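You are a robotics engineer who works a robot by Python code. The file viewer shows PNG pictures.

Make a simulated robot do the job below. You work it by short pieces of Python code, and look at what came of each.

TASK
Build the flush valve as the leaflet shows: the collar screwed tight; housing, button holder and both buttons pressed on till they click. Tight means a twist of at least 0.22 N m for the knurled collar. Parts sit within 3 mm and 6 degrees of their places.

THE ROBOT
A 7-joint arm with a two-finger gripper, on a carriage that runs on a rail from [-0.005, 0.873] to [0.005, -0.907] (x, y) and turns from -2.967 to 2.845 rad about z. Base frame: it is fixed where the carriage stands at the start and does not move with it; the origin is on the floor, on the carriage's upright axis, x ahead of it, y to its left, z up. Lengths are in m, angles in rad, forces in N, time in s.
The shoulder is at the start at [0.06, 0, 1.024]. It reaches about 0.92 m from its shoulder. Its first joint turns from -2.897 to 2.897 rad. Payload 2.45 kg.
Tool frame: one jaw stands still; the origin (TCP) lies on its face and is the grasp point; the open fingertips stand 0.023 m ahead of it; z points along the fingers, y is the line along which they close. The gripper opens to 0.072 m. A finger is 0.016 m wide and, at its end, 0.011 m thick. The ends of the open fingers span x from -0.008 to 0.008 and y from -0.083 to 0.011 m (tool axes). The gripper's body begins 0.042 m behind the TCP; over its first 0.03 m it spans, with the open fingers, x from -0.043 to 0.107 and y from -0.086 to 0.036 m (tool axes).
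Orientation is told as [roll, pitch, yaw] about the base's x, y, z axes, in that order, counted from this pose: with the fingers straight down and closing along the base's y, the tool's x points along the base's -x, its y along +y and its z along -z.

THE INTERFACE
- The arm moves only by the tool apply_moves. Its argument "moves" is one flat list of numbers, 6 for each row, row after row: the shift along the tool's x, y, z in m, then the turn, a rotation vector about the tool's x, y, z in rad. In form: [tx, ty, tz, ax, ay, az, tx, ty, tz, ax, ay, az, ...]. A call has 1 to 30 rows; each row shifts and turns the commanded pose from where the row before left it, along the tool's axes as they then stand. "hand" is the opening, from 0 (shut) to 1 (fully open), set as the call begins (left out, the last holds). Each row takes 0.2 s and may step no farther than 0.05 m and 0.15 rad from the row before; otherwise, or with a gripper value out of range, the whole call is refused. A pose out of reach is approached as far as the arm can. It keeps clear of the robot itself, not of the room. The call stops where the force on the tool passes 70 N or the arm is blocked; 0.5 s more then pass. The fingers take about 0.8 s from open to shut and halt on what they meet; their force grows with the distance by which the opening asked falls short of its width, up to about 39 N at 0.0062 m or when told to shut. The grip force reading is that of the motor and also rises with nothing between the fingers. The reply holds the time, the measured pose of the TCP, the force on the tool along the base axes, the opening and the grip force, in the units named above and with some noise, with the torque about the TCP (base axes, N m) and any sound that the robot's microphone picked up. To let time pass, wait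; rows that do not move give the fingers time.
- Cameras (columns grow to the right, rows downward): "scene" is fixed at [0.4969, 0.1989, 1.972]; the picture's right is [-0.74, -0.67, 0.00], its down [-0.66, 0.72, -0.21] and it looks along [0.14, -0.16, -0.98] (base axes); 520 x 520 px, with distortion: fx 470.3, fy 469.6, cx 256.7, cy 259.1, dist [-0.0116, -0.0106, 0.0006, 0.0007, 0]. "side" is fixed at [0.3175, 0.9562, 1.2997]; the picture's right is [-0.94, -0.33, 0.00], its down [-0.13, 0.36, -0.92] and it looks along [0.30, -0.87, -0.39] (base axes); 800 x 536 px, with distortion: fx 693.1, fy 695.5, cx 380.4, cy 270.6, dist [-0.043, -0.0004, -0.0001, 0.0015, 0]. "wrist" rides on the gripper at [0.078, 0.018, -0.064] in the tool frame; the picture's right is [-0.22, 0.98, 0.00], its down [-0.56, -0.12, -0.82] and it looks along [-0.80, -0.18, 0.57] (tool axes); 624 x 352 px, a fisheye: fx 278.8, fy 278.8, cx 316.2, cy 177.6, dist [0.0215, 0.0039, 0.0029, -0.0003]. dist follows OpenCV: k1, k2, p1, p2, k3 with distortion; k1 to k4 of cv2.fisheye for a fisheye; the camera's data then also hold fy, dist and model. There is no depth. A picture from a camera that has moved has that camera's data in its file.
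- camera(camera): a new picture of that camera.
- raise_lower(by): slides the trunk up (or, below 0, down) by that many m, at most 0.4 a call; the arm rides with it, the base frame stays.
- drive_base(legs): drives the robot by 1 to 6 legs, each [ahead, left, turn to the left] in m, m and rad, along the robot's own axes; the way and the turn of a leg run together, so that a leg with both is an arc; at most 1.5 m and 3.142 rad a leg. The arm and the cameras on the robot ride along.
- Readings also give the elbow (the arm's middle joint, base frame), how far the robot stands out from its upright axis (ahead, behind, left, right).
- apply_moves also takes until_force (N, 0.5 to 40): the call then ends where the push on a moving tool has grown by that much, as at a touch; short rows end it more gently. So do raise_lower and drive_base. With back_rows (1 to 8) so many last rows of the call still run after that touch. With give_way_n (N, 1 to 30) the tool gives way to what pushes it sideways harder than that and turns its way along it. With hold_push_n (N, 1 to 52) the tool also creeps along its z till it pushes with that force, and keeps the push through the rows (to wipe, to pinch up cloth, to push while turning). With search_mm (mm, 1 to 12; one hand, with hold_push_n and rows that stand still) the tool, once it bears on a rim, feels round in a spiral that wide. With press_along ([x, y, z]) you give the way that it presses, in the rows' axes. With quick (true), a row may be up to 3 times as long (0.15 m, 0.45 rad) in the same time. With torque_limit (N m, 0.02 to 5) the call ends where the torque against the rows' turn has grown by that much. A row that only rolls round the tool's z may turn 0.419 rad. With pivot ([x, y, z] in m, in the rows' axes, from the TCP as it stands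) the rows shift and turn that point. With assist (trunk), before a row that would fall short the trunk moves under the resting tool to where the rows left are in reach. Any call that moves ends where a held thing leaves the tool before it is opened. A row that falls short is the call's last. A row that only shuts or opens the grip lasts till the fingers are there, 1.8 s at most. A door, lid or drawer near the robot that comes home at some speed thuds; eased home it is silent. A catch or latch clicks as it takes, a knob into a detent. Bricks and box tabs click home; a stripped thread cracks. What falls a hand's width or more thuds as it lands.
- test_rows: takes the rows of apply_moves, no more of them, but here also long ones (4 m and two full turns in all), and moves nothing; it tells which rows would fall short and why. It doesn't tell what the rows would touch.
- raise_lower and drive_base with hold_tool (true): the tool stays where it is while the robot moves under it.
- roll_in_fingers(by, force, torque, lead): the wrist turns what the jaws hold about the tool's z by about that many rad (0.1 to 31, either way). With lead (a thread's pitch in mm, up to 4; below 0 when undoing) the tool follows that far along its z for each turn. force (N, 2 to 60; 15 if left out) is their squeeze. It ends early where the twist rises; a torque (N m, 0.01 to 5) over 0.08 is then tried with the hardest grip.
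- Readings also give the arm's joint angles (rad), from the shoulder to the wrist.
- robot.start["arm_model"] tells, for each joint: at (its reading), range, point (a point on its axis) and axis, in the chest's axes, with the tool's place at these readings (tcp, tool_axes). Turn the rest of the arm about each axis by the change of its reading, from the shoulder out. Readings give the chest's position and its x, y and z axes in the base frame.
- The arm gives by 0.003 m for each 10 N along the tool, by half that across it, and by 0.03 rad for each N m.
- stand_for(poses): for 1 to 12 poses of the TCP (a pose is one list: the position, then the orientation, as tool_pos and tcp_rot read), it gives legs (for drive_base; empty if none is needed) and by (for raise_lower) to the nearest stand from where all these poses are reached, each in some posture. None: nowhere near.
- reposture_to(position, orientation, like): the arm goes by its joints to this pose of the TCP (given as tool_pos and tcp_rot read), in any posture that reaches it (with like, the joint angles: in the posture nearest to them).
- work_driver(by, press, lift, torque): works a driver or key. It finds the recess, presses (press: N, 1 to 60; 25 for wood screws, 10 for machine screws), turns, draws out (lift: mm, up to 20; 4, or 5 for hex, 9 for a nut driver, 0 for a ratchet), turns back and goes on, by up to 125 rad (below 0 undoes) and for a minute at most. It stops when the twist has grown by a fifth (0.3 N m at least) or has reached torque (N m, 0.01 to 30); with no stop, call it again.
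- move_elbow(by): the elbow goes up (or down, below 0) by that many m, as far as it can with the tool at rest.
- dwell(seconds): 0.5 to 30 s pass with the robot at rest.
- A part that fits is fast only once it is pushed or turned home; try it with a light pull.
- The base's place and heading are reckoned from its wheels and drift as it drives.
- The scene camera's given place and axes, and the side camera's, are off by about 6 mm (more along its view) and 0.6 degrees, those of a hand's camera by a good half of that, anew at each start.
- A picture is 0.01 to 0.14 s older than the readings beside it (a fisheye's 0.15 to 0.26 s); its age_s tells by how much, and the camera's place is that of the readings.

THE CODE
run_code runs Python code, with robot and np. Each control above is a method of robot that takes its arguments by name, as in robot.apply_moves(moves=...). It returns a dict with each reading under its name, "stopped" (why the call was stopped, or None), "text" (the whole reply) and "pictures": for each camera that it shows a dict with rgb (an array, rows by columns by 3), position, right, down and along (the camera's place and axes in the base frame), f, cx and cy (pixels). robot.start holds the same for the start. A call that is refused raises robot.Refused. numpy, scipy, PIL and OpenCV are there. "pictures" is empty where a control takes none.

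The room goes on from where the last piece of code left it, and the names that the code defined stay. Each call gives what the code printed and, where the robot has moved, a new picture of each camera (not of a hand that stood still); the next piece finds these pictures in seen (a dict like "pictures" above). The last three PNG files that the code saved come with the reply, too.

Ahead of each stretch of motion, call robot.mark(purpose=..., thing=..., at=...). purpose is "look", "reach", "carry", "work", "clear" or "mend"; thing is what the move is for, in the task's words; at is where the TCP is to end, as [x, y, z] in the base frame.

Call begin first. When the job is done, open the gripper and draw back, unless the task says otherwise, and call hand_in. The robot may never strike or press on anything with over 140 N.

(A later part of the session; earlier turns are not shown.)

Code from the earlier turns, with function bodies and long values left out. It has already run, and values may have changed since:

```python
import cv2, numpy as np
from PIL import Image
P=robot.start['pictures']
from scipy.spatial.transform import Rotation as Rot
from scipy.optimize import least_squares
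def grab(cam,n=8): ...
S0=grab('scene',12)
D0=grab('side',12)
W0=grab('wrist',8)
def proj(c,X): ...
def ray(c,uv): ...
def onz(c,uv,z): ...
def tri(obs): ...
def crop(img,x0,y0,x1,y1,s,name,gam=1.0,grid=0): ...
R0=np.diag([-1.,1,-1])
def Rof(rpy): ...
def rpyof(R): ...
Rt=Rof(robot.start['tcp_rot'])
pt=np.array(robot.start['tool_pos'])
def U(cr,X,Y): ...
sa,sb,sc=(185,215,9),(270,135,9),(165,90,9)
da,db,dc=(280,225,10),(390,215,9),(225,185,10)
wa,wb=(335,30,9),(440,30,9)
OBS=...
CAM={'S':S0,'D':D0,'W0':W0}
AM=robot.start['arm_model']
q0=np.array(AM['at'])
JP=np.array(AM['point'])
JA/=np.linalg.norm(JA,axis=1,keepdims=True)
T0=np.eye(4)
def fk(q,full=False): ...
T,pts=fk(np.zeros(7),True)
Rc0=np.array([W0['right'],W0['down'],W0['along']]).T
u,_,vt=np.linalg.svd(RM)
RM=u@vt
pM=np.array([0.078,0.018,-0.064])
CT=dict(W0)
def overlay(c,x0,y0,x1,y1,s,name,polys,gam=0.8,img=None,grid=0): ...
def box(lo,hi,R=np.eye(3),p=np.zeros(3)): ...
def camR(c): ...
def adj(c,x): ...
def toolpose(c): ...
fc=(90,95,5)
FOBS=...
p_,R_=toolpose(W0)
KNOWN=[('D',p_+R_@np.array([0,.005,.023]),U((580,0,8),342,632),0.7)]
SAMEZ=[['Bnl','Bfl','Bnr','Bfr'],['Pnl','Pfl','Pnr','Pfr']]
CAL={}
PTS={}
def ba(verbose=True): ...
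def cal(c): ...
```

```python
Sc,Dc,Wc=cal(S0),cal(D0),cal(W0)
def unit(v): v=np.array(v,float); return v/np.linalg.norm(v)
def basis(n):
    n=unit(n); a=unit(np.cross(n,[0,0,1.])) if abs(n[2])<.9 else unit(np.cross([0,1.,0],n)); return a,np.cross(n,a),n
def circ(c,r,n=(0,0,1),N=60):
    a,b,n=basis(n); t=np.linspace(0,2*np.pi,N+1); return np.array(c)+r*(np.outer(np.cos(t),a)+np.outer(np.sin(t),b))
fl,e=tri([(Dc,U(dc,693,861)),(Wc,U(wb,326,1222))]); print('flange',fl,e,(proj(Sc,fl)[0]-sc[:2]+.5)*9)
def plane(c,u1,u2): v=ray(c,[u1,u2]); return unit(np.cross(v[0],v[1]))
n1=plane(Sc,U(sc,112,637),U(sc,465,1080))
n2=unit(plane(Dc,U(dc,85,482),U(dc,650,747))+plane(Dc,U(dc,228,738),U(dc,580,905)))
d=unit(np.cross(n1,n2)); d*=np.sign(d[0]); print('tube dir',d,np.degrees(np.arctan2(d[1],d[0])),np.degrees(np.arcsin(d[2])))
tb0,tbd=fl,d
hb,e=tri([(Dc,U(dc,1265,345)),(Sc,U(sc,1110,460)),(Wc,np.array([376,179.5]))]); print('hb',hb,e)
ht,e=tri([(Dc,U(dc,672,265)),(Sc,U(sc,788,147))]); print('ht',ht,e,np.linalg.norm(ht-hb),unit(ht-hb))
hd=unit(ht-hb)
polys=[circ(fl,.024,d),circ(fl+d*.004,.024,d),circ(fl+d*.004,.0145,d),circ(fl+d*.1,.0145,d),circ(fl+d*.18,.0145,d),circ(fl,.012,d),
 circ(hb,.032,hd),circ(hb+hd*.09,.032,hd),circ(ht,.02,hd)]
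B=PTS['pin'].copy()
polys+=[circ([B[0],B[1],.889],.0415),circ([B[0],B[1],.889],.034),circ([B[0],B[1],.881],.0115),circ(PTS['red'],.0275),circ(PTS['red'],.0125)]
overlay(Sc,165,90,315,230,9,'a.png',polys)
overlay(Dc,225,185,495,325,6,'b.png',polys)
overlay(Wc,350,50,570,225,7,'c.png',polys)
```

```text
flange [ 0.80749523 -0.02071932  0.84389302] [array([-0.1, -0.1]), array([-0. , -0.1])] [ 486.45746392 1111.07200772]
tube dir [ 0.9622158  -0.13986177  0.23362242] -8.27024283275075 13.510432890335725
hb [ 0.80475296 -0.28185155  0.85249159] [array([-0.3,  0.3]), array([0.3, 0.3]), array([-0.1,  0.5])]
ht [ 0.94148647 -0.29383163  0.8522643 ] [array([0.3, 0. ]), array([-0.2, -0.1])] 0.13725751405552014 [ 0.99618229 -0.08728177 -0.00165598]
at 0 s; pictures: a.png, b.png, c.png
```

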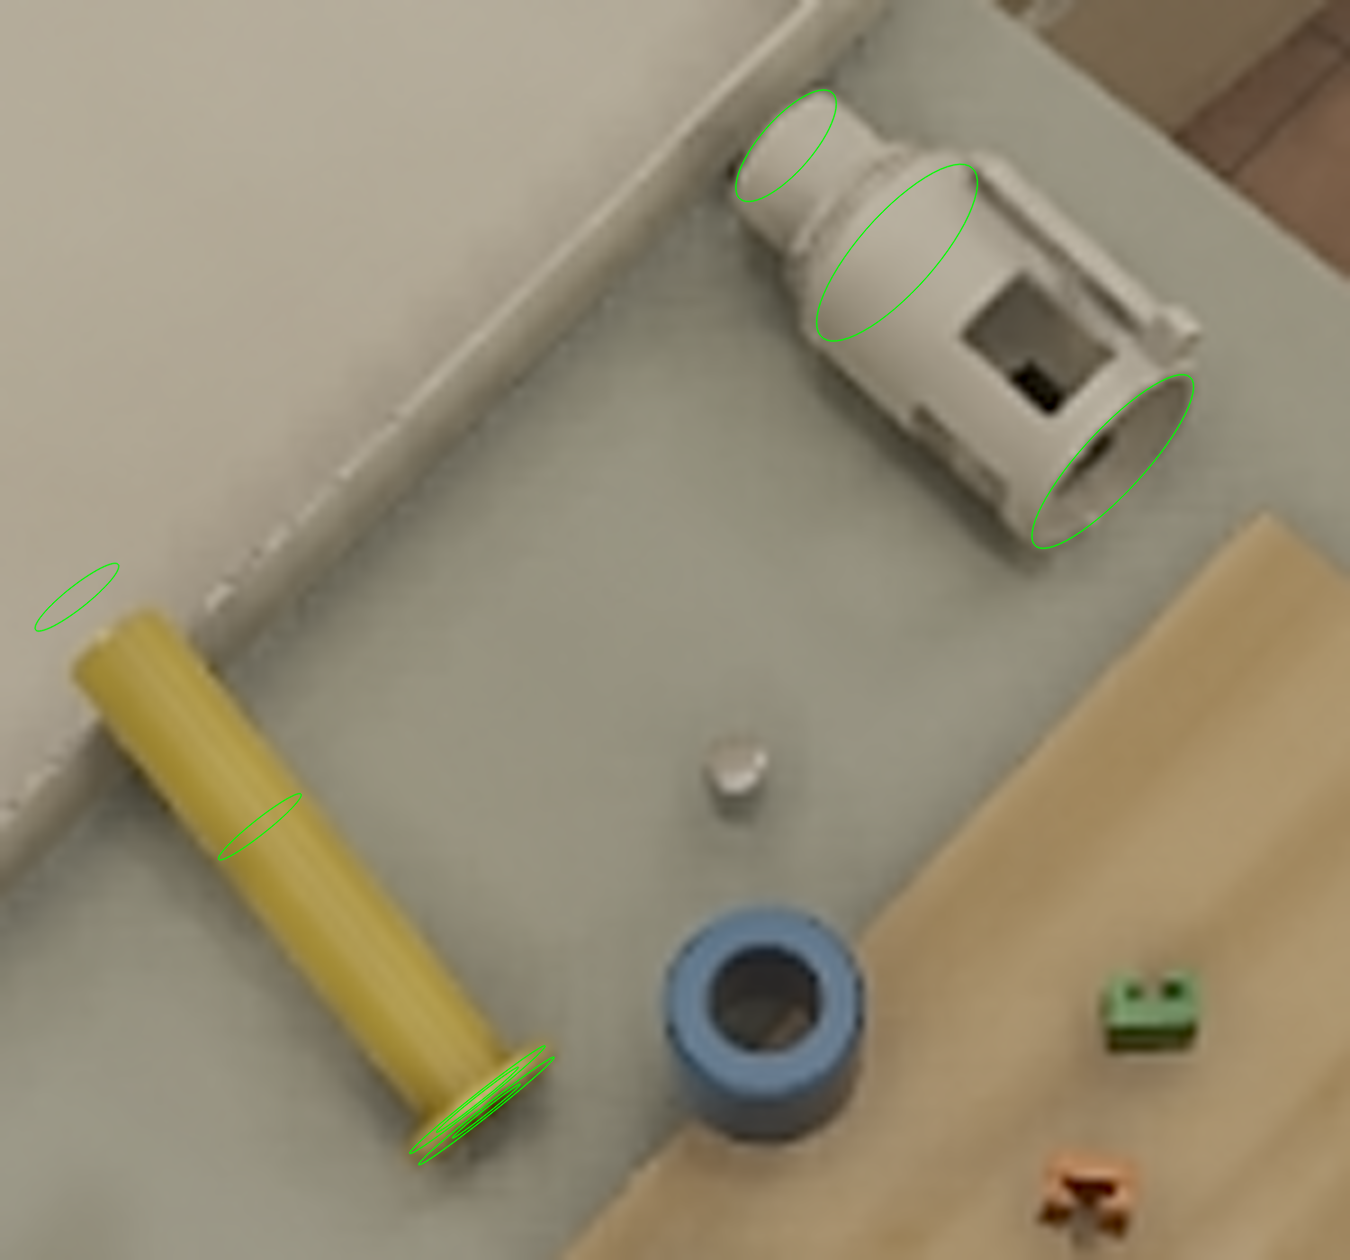

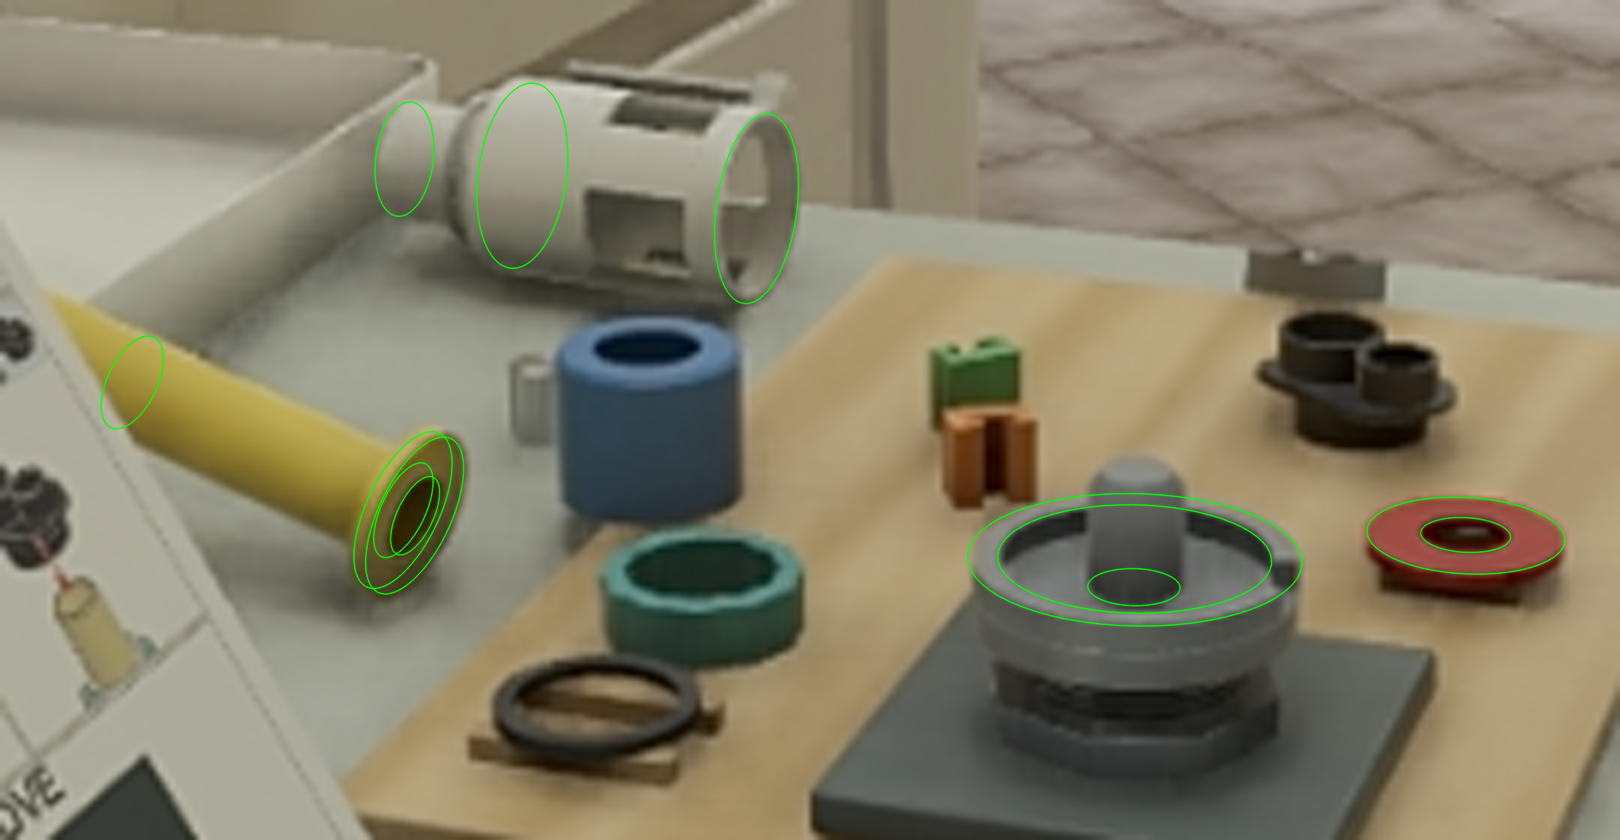

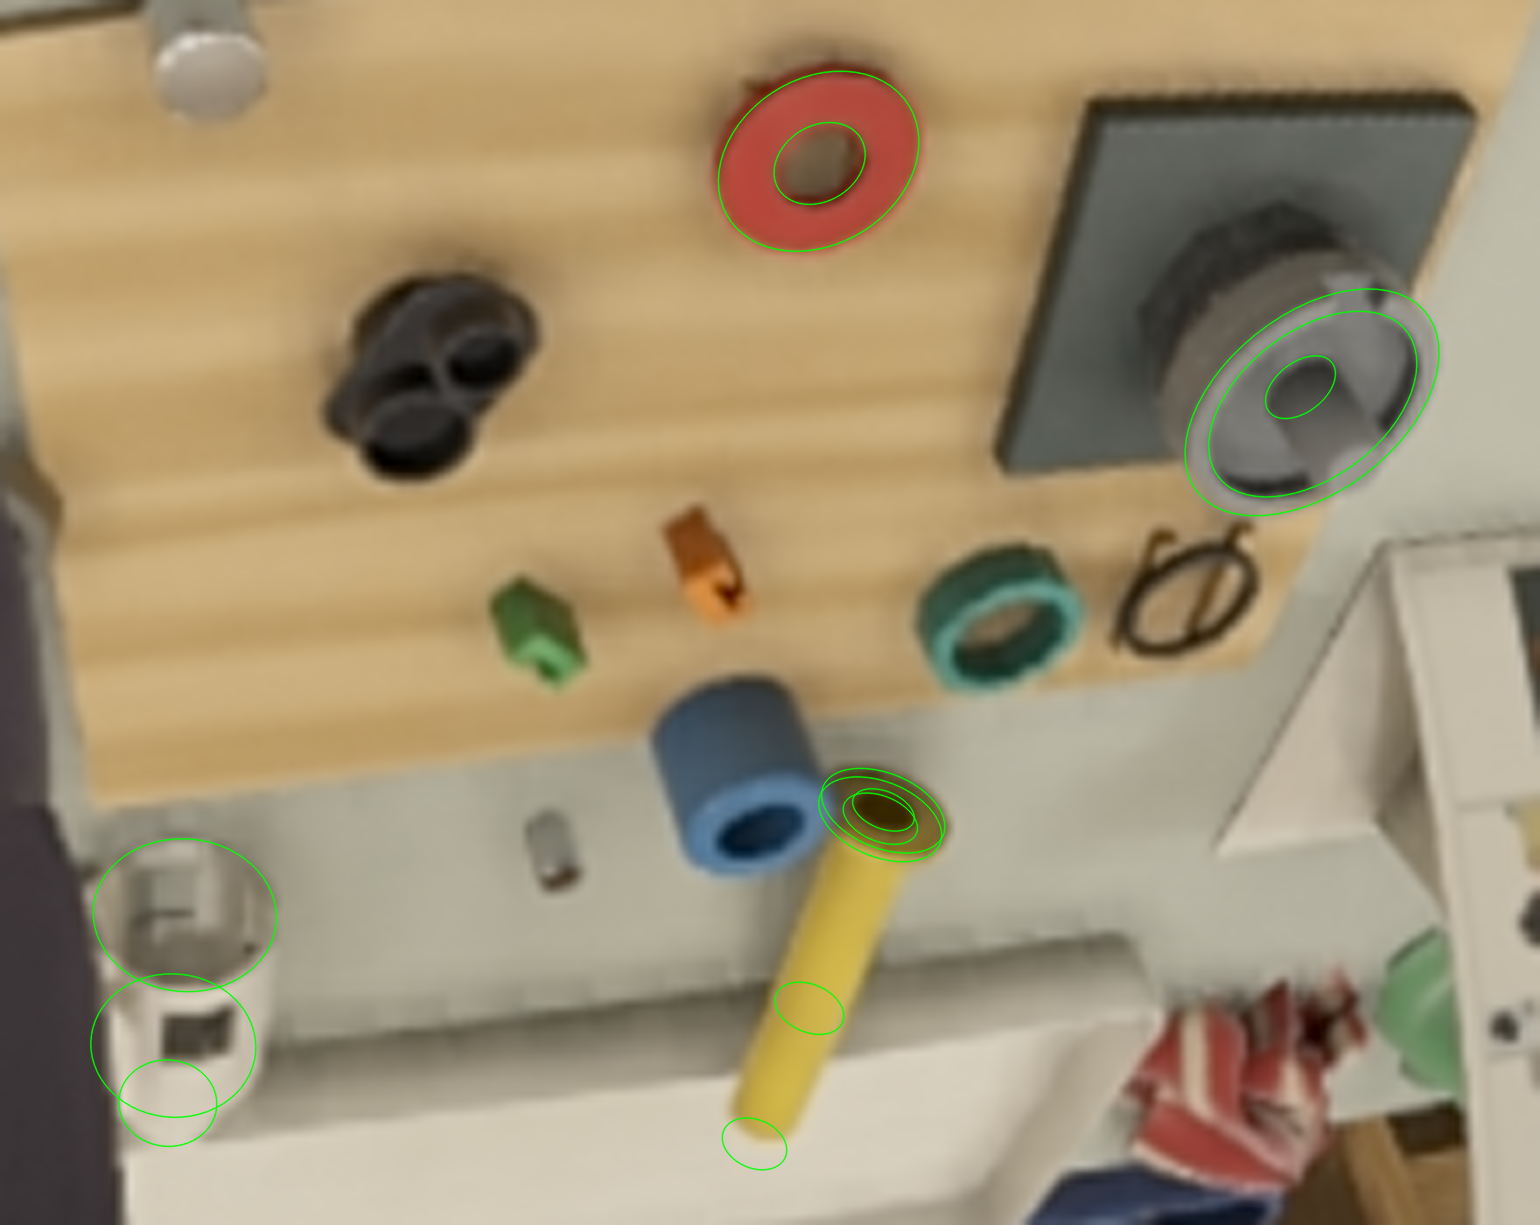

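```python
from scipy.spatial.transform import Slerp
from scipy.ndimage import gaussian_filter1d
rad=np.radians; deg=np.degrees
def Rz(a): return Rot.from_euler('z',a,degrees=True).as_matrix()
def Rax(ax,a): return Rot.from_rotvec(unit(ax)*rad(a)).as_matrix()
def Rup(t,h):   # camera on far/up side, tilt t from vertical, heading h
    t=rad(t); z=np.array([np.sin(t),0,-np.cos(t)]); x=np.array([np.cos(t),0,np.sin(t)]); return Rz(h)@np.c_[x,np.cross(z,x),z]
def Rdn(t,h): return Rup(t,h)@Rz(180)
def rows_of(poses,start):
    p,R=start; out=[]
    for p2,R2 in poses:
        out+=list(R.T@(np.array(p2)-p))+list(Rot.from_matrix(R.T@R2).as_rotvec()); p,R=np.array(p2),R2
    return [float(a) for a in out]
def plan(wps,start,v=0.04,w=0.13,blend=0.6,ease=2.0):
    # wps: (p,R) or (p,R,v). Rounded corners, eased ends; returns one pose a row
    P_=[np.array(start[0])]+[np.array(a[0],float) for a in wps]; Rs=[start[1]]+[a[1] for a in wps]; T=[0]
    for i,a in enumerate(wps):
        vv=a[2] if len(a)>2 else v
        T.append(T[-1]+max(np.linalg.norm(P_[i+1]-P_[i])/vv,Rot.from_matrix(Rs[i].T@Rs[i+1]).magnitude()/w,1e-3))
    dt=0.02; pad=max(blend,0.01)*2.5; t=np.arange(-pad,T[-1]+pad+dt,dt); tc=np.clip(t,0,T[-1])
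    X=np.stack([np.interp(tc,T,np.array(P_)[:,k]) for k in range(3)],1); Q=Slerp(T,Rot.from_matrix(Rs))(tc).as_quat()
    for i in range(1,len(Q)):
        if Q[i]@Q[i-1]<0: Q[i]*=-1
    if blend>0:
        X=gaussian_filter1d(X,blend/dt,axis=0,mode='nearest',truncate=2.5); Q=gaussian_filter1d(Q,blend/dt,axis=0,mode='nearest',truncate=2.5)
    t0,t1=-pad*.6,T[-1]+pad*.6; n=int(np.ceil(t1-t0)); idx=np.searchsorted(t,np.linspace(t0,t1,n+1)[1:]).clip(0,len(t)-1)
    out=[(X[i],Rot.from_quat(Q[i]).as_matrix()) for i in idx]; out[-1]=(P_[-1],Rs[-1]); return out
CMD=list(toolpose(W0)); LAST=robot.start; print(CMD)
def brief(r):
    print(' | '.join(l for l in r['text'].split('\n') if not l.startswith(('elbow','stands','chest axes','robot x','trunk'))))
def after(r,target=None):
    global LAST
    LAST=r; brief(r)
    m=toolpose(r['pictures']['wrist']) if 'wrist' in r.get('pictures',{}) else toolpose(robot.camera(camera='wrist')['pictures']['wrist'])
    if target is not None:
        print('  meas',m[0].round(4),'err mm',((m[0]-target[0])*1e3).round(1),'deg',deg(Rot.from_matrix(m[1]@target[1].T).as_rotvec()).round(2))
    if r['stopped'] or target is None: CMD[:]=m; print('  STOP:',r['stopped'],m[0].round(4))
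    else: CMD[:]=[np.array(target[0]),target[1]]
    return r
def run(poses,**kw):
    for i in range(0,len(poses),30):
        ch=poses[i:i+30]; r=after(robot.apply_moves(moves=rows_of(ch,CMD),**kw),ch[-1])
        if r['stopped']: break
    return r
def go(wps,v=0.04,w=0.13,blend=0.6,**kw): return run(plan(wps,CMD,v,w,blend),**kw)
def test(wps,start=None): print(robot.test_rows(moves=rows_of([a[:2] for a in wps],start or CMD))['text'])
def hand(gap,n=1): return run([tuple(CMD)]*n,hand=float(np.clip(gap/0.072,0,1)))
def tcp_for(G,R,wd,zc,xc=0): return np.array(G)-R@np.array([xc,-wd/2,zc])
def mark(purpose,thing,at): robot.mark(purpose=purpose,thing=thing,at=[float(round(a,4)) for a in at])
hov=(np.array([.5234,-.073,.915]),R0); ob=(np.array([.578,.07,.95]),R0)
for t in (28,31,34):
  for sg in (1,-1):
    Rg=Rup(t,-8.3); G=tb0+tbd*.08; pg=tcp_for(G,Rg,.033,.010)
    print('t',t,sg); test([hov,ob,(np.array([.68,0,1.0]),Rz(90*sg)@R0),(pg-Rg[:,2]*.06,Rg),(pg,Rg)])
```

```text
[array([ 0.3184, -0.318 ,  1.1698]), array([[-1.,  0., -0.],
       [-0.,  1., -0.],
       [-0.,  0., -1.]])]
t 28 1
would fall short: row 5 (row 5: joint 7 at its end (1 is at the shoulder); short by 0.027 m and 0.0 rad; another posture of the arm reaches the last pose; with assist the robot looks for a place from which the rows are in reach)
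t 28 -1
every row is in reach
t 31 1
every row is in reach
t 31 -1
every row is in reach
t 34 1
every row is in reach
t 34 -1
every row is in reach
at 0 s; pictures: scene, wrist, side
```

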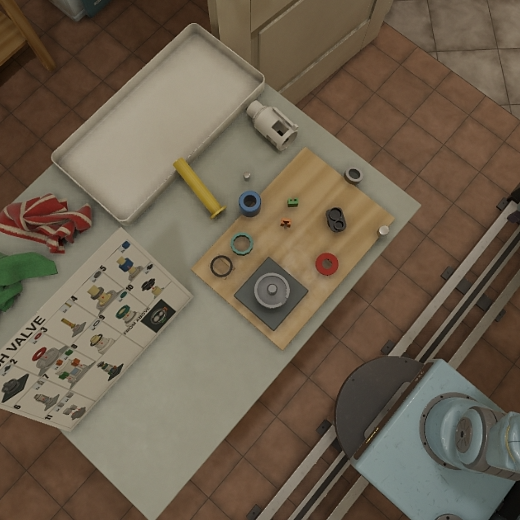

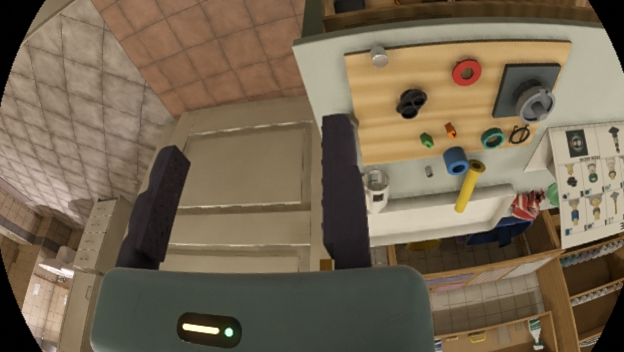

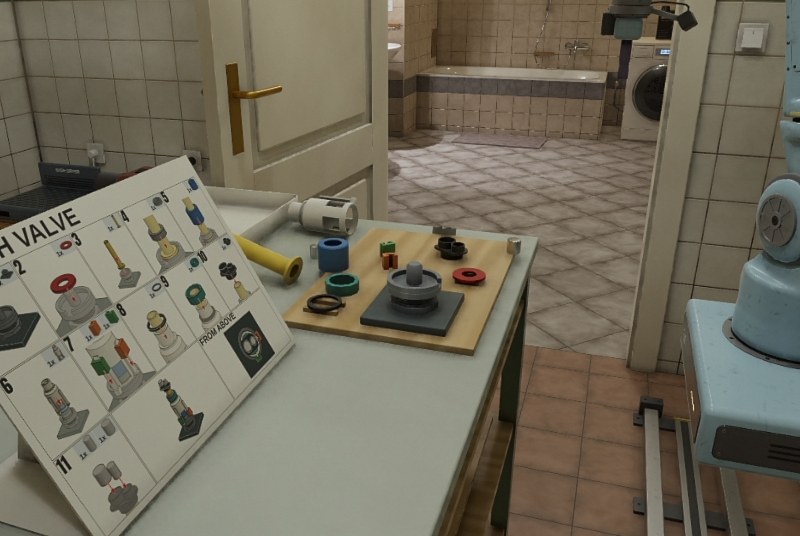

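```python
LOG=[]
_after=after
def after(r,target=None):
    if 'wrist' in r.get('pictures',{}):
        c=r['pictures']['wrist']; LOG.append((np.array(r['tool_pos']),Rof(r['tcp_rot']),c['position'],camR(c)))
    return _after(r,target)
mark('reach','red seal',[.5234,-.073,.862])
r=go([(np.array([.5234,-.073,.94]),R0),(hov[0],R0,.025)],v=.045,hand=0.066/0.072)
print(r['pictures'].keys())
S1,D1,W1=grab('scene',6),grab('side',6),grab('wrist',6)
allp=[np.array([v]) for v in PTS.values()]
overlay(cal(W1),0,0,624,352,2.6,'a.png',allp+[circ(PTS['red'],.0275),circ(PTS['red'],.0125)])
def fingers(p,R,g): return box([-.0075,0,-.042],[.0075,.011,.0226],R,p)+box([-.0075,-g-.011,-.042],[.0075,-g,.0226],R,p)
p_,R_=toolpose(W1)
overlay(cal(D1),400,60,620,300,5.5,'b.png',fingers(p_,R_,.066),grid=20)
```

```text
time_s: 2.9 | tool_pos: [0.5229, -0.076, 0.9133] | tcp_rot: [0.001, -0.002, 0.0] | wrist_force: [-0.2, -0.8, 0.6] | moment: [0.01, 0.0, 0.01] | finger_gap: 0.066 | grasp_force: 0.3 | joint angles: [0.372, 0.6, 0.281, 1.965, -0.459, 0.712, -0.094] | joints allow a turn about the tool's z of: [5.585, -3.316] | chest position: [0.0002, 0.0006, 1.0242]
  meas [ 0.5217 -0.0753  0.9137] err mm [-1.7 -2.3 -1.3] deg [ 0.07  0.07 -0.01]
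dict_keys([])
at 3 s; pictures: scene, wrist, side, a.png, b.png
```

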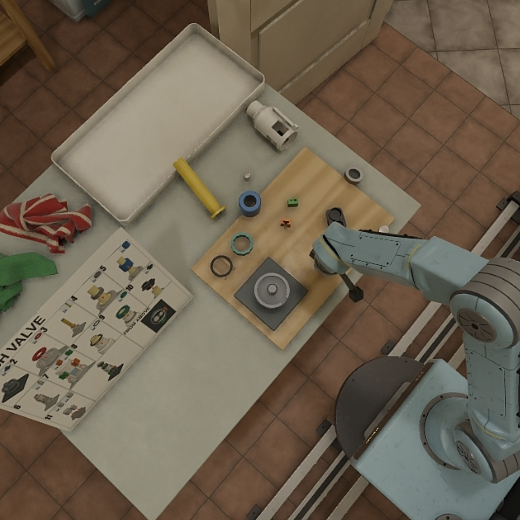

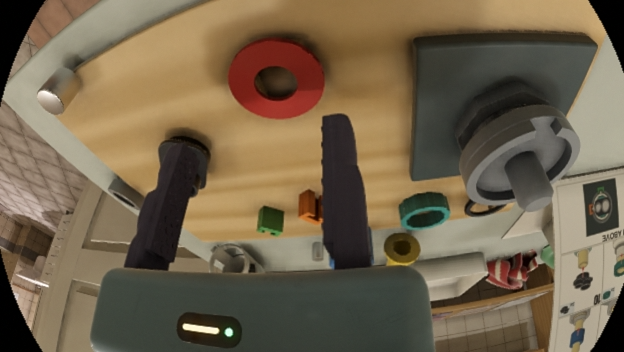

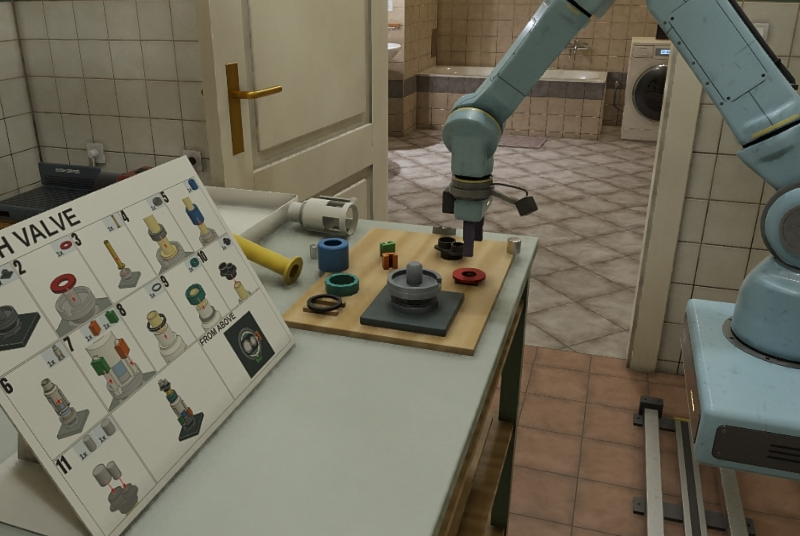

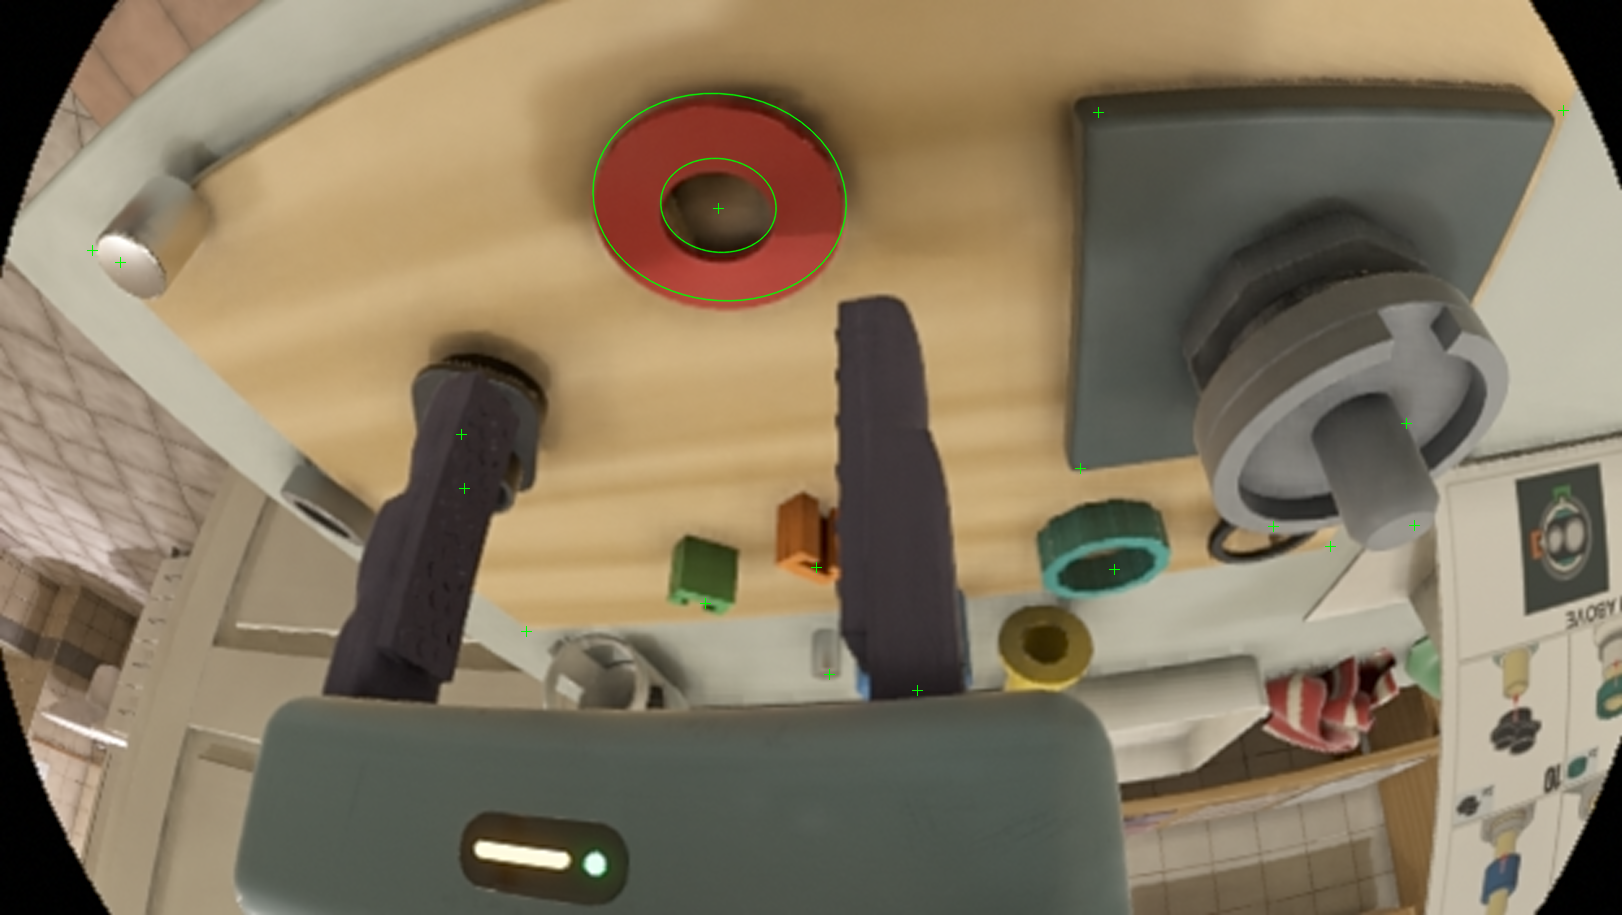

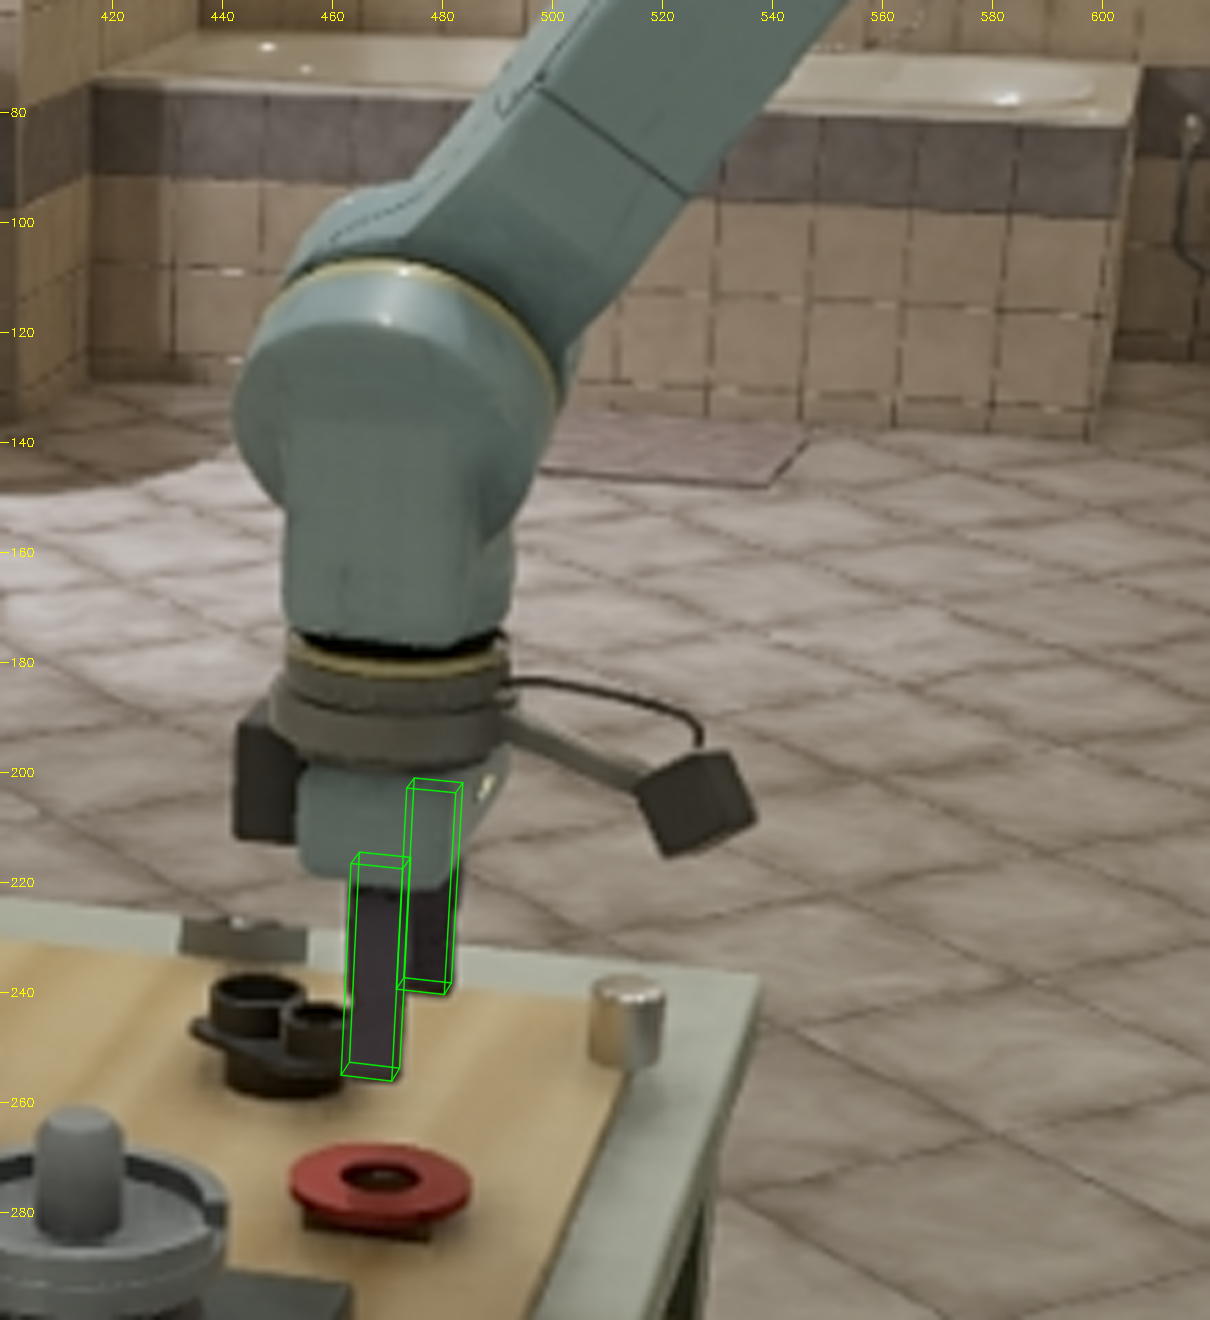

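```python
LOG=[(np.array(robot.start['tool_pos']),Rof(robot.start['tcp_rot']),W0['position'],camR(W0)),(np.array(r['tool_pos']),Rof(r['tcp_rot']),W1['position'],camR(W1))]
def after(r,target=None):
    global LAST,MEAS
    LAST=r; brief(r)
    c=robot.camera(camera='wrist')['pictures']['wrist']; LOG.append((np.array(r['tool_pos']),Rof(r['tcp_rot']),c['position'],camR(c)))
    m=MEAS=toolpose(c)
    if target is not None:
        print('  meas',m[0].round(4),'err mm',((m[0]-target[0])*1e3).round(1),'deg',deg(Rot.from_matrix(m[1]@target[1].T).as_rotvec()).round(2))
    if r['stopped'] or target is None: CMD[:]=m; print('  STOP:',r['stopped'],m[0].round(4))
    else: CMD[:]=[np.array(target[0]),target[1]]
    return r
print(W1['position'],robot.camera(camera='wrist')['pictures']['wrist']['position'],seen['wrist']['position'])
crop(W1,400,20,610,230,7,'a.png',0.7,10)
crop(W1,200,160,460,280,6,'b.png',0.7,10)
crop(W1,20,30,340,230,5,'c.png',0.7,10)
```

```text
[ 0.4438 -0.0574  0.9778] [ 0.4438 -0.0574  0.9778] [ 0.4438 -0.0574  0.9778]
at 3 s; pictures: a.png, b.png, c.png
```

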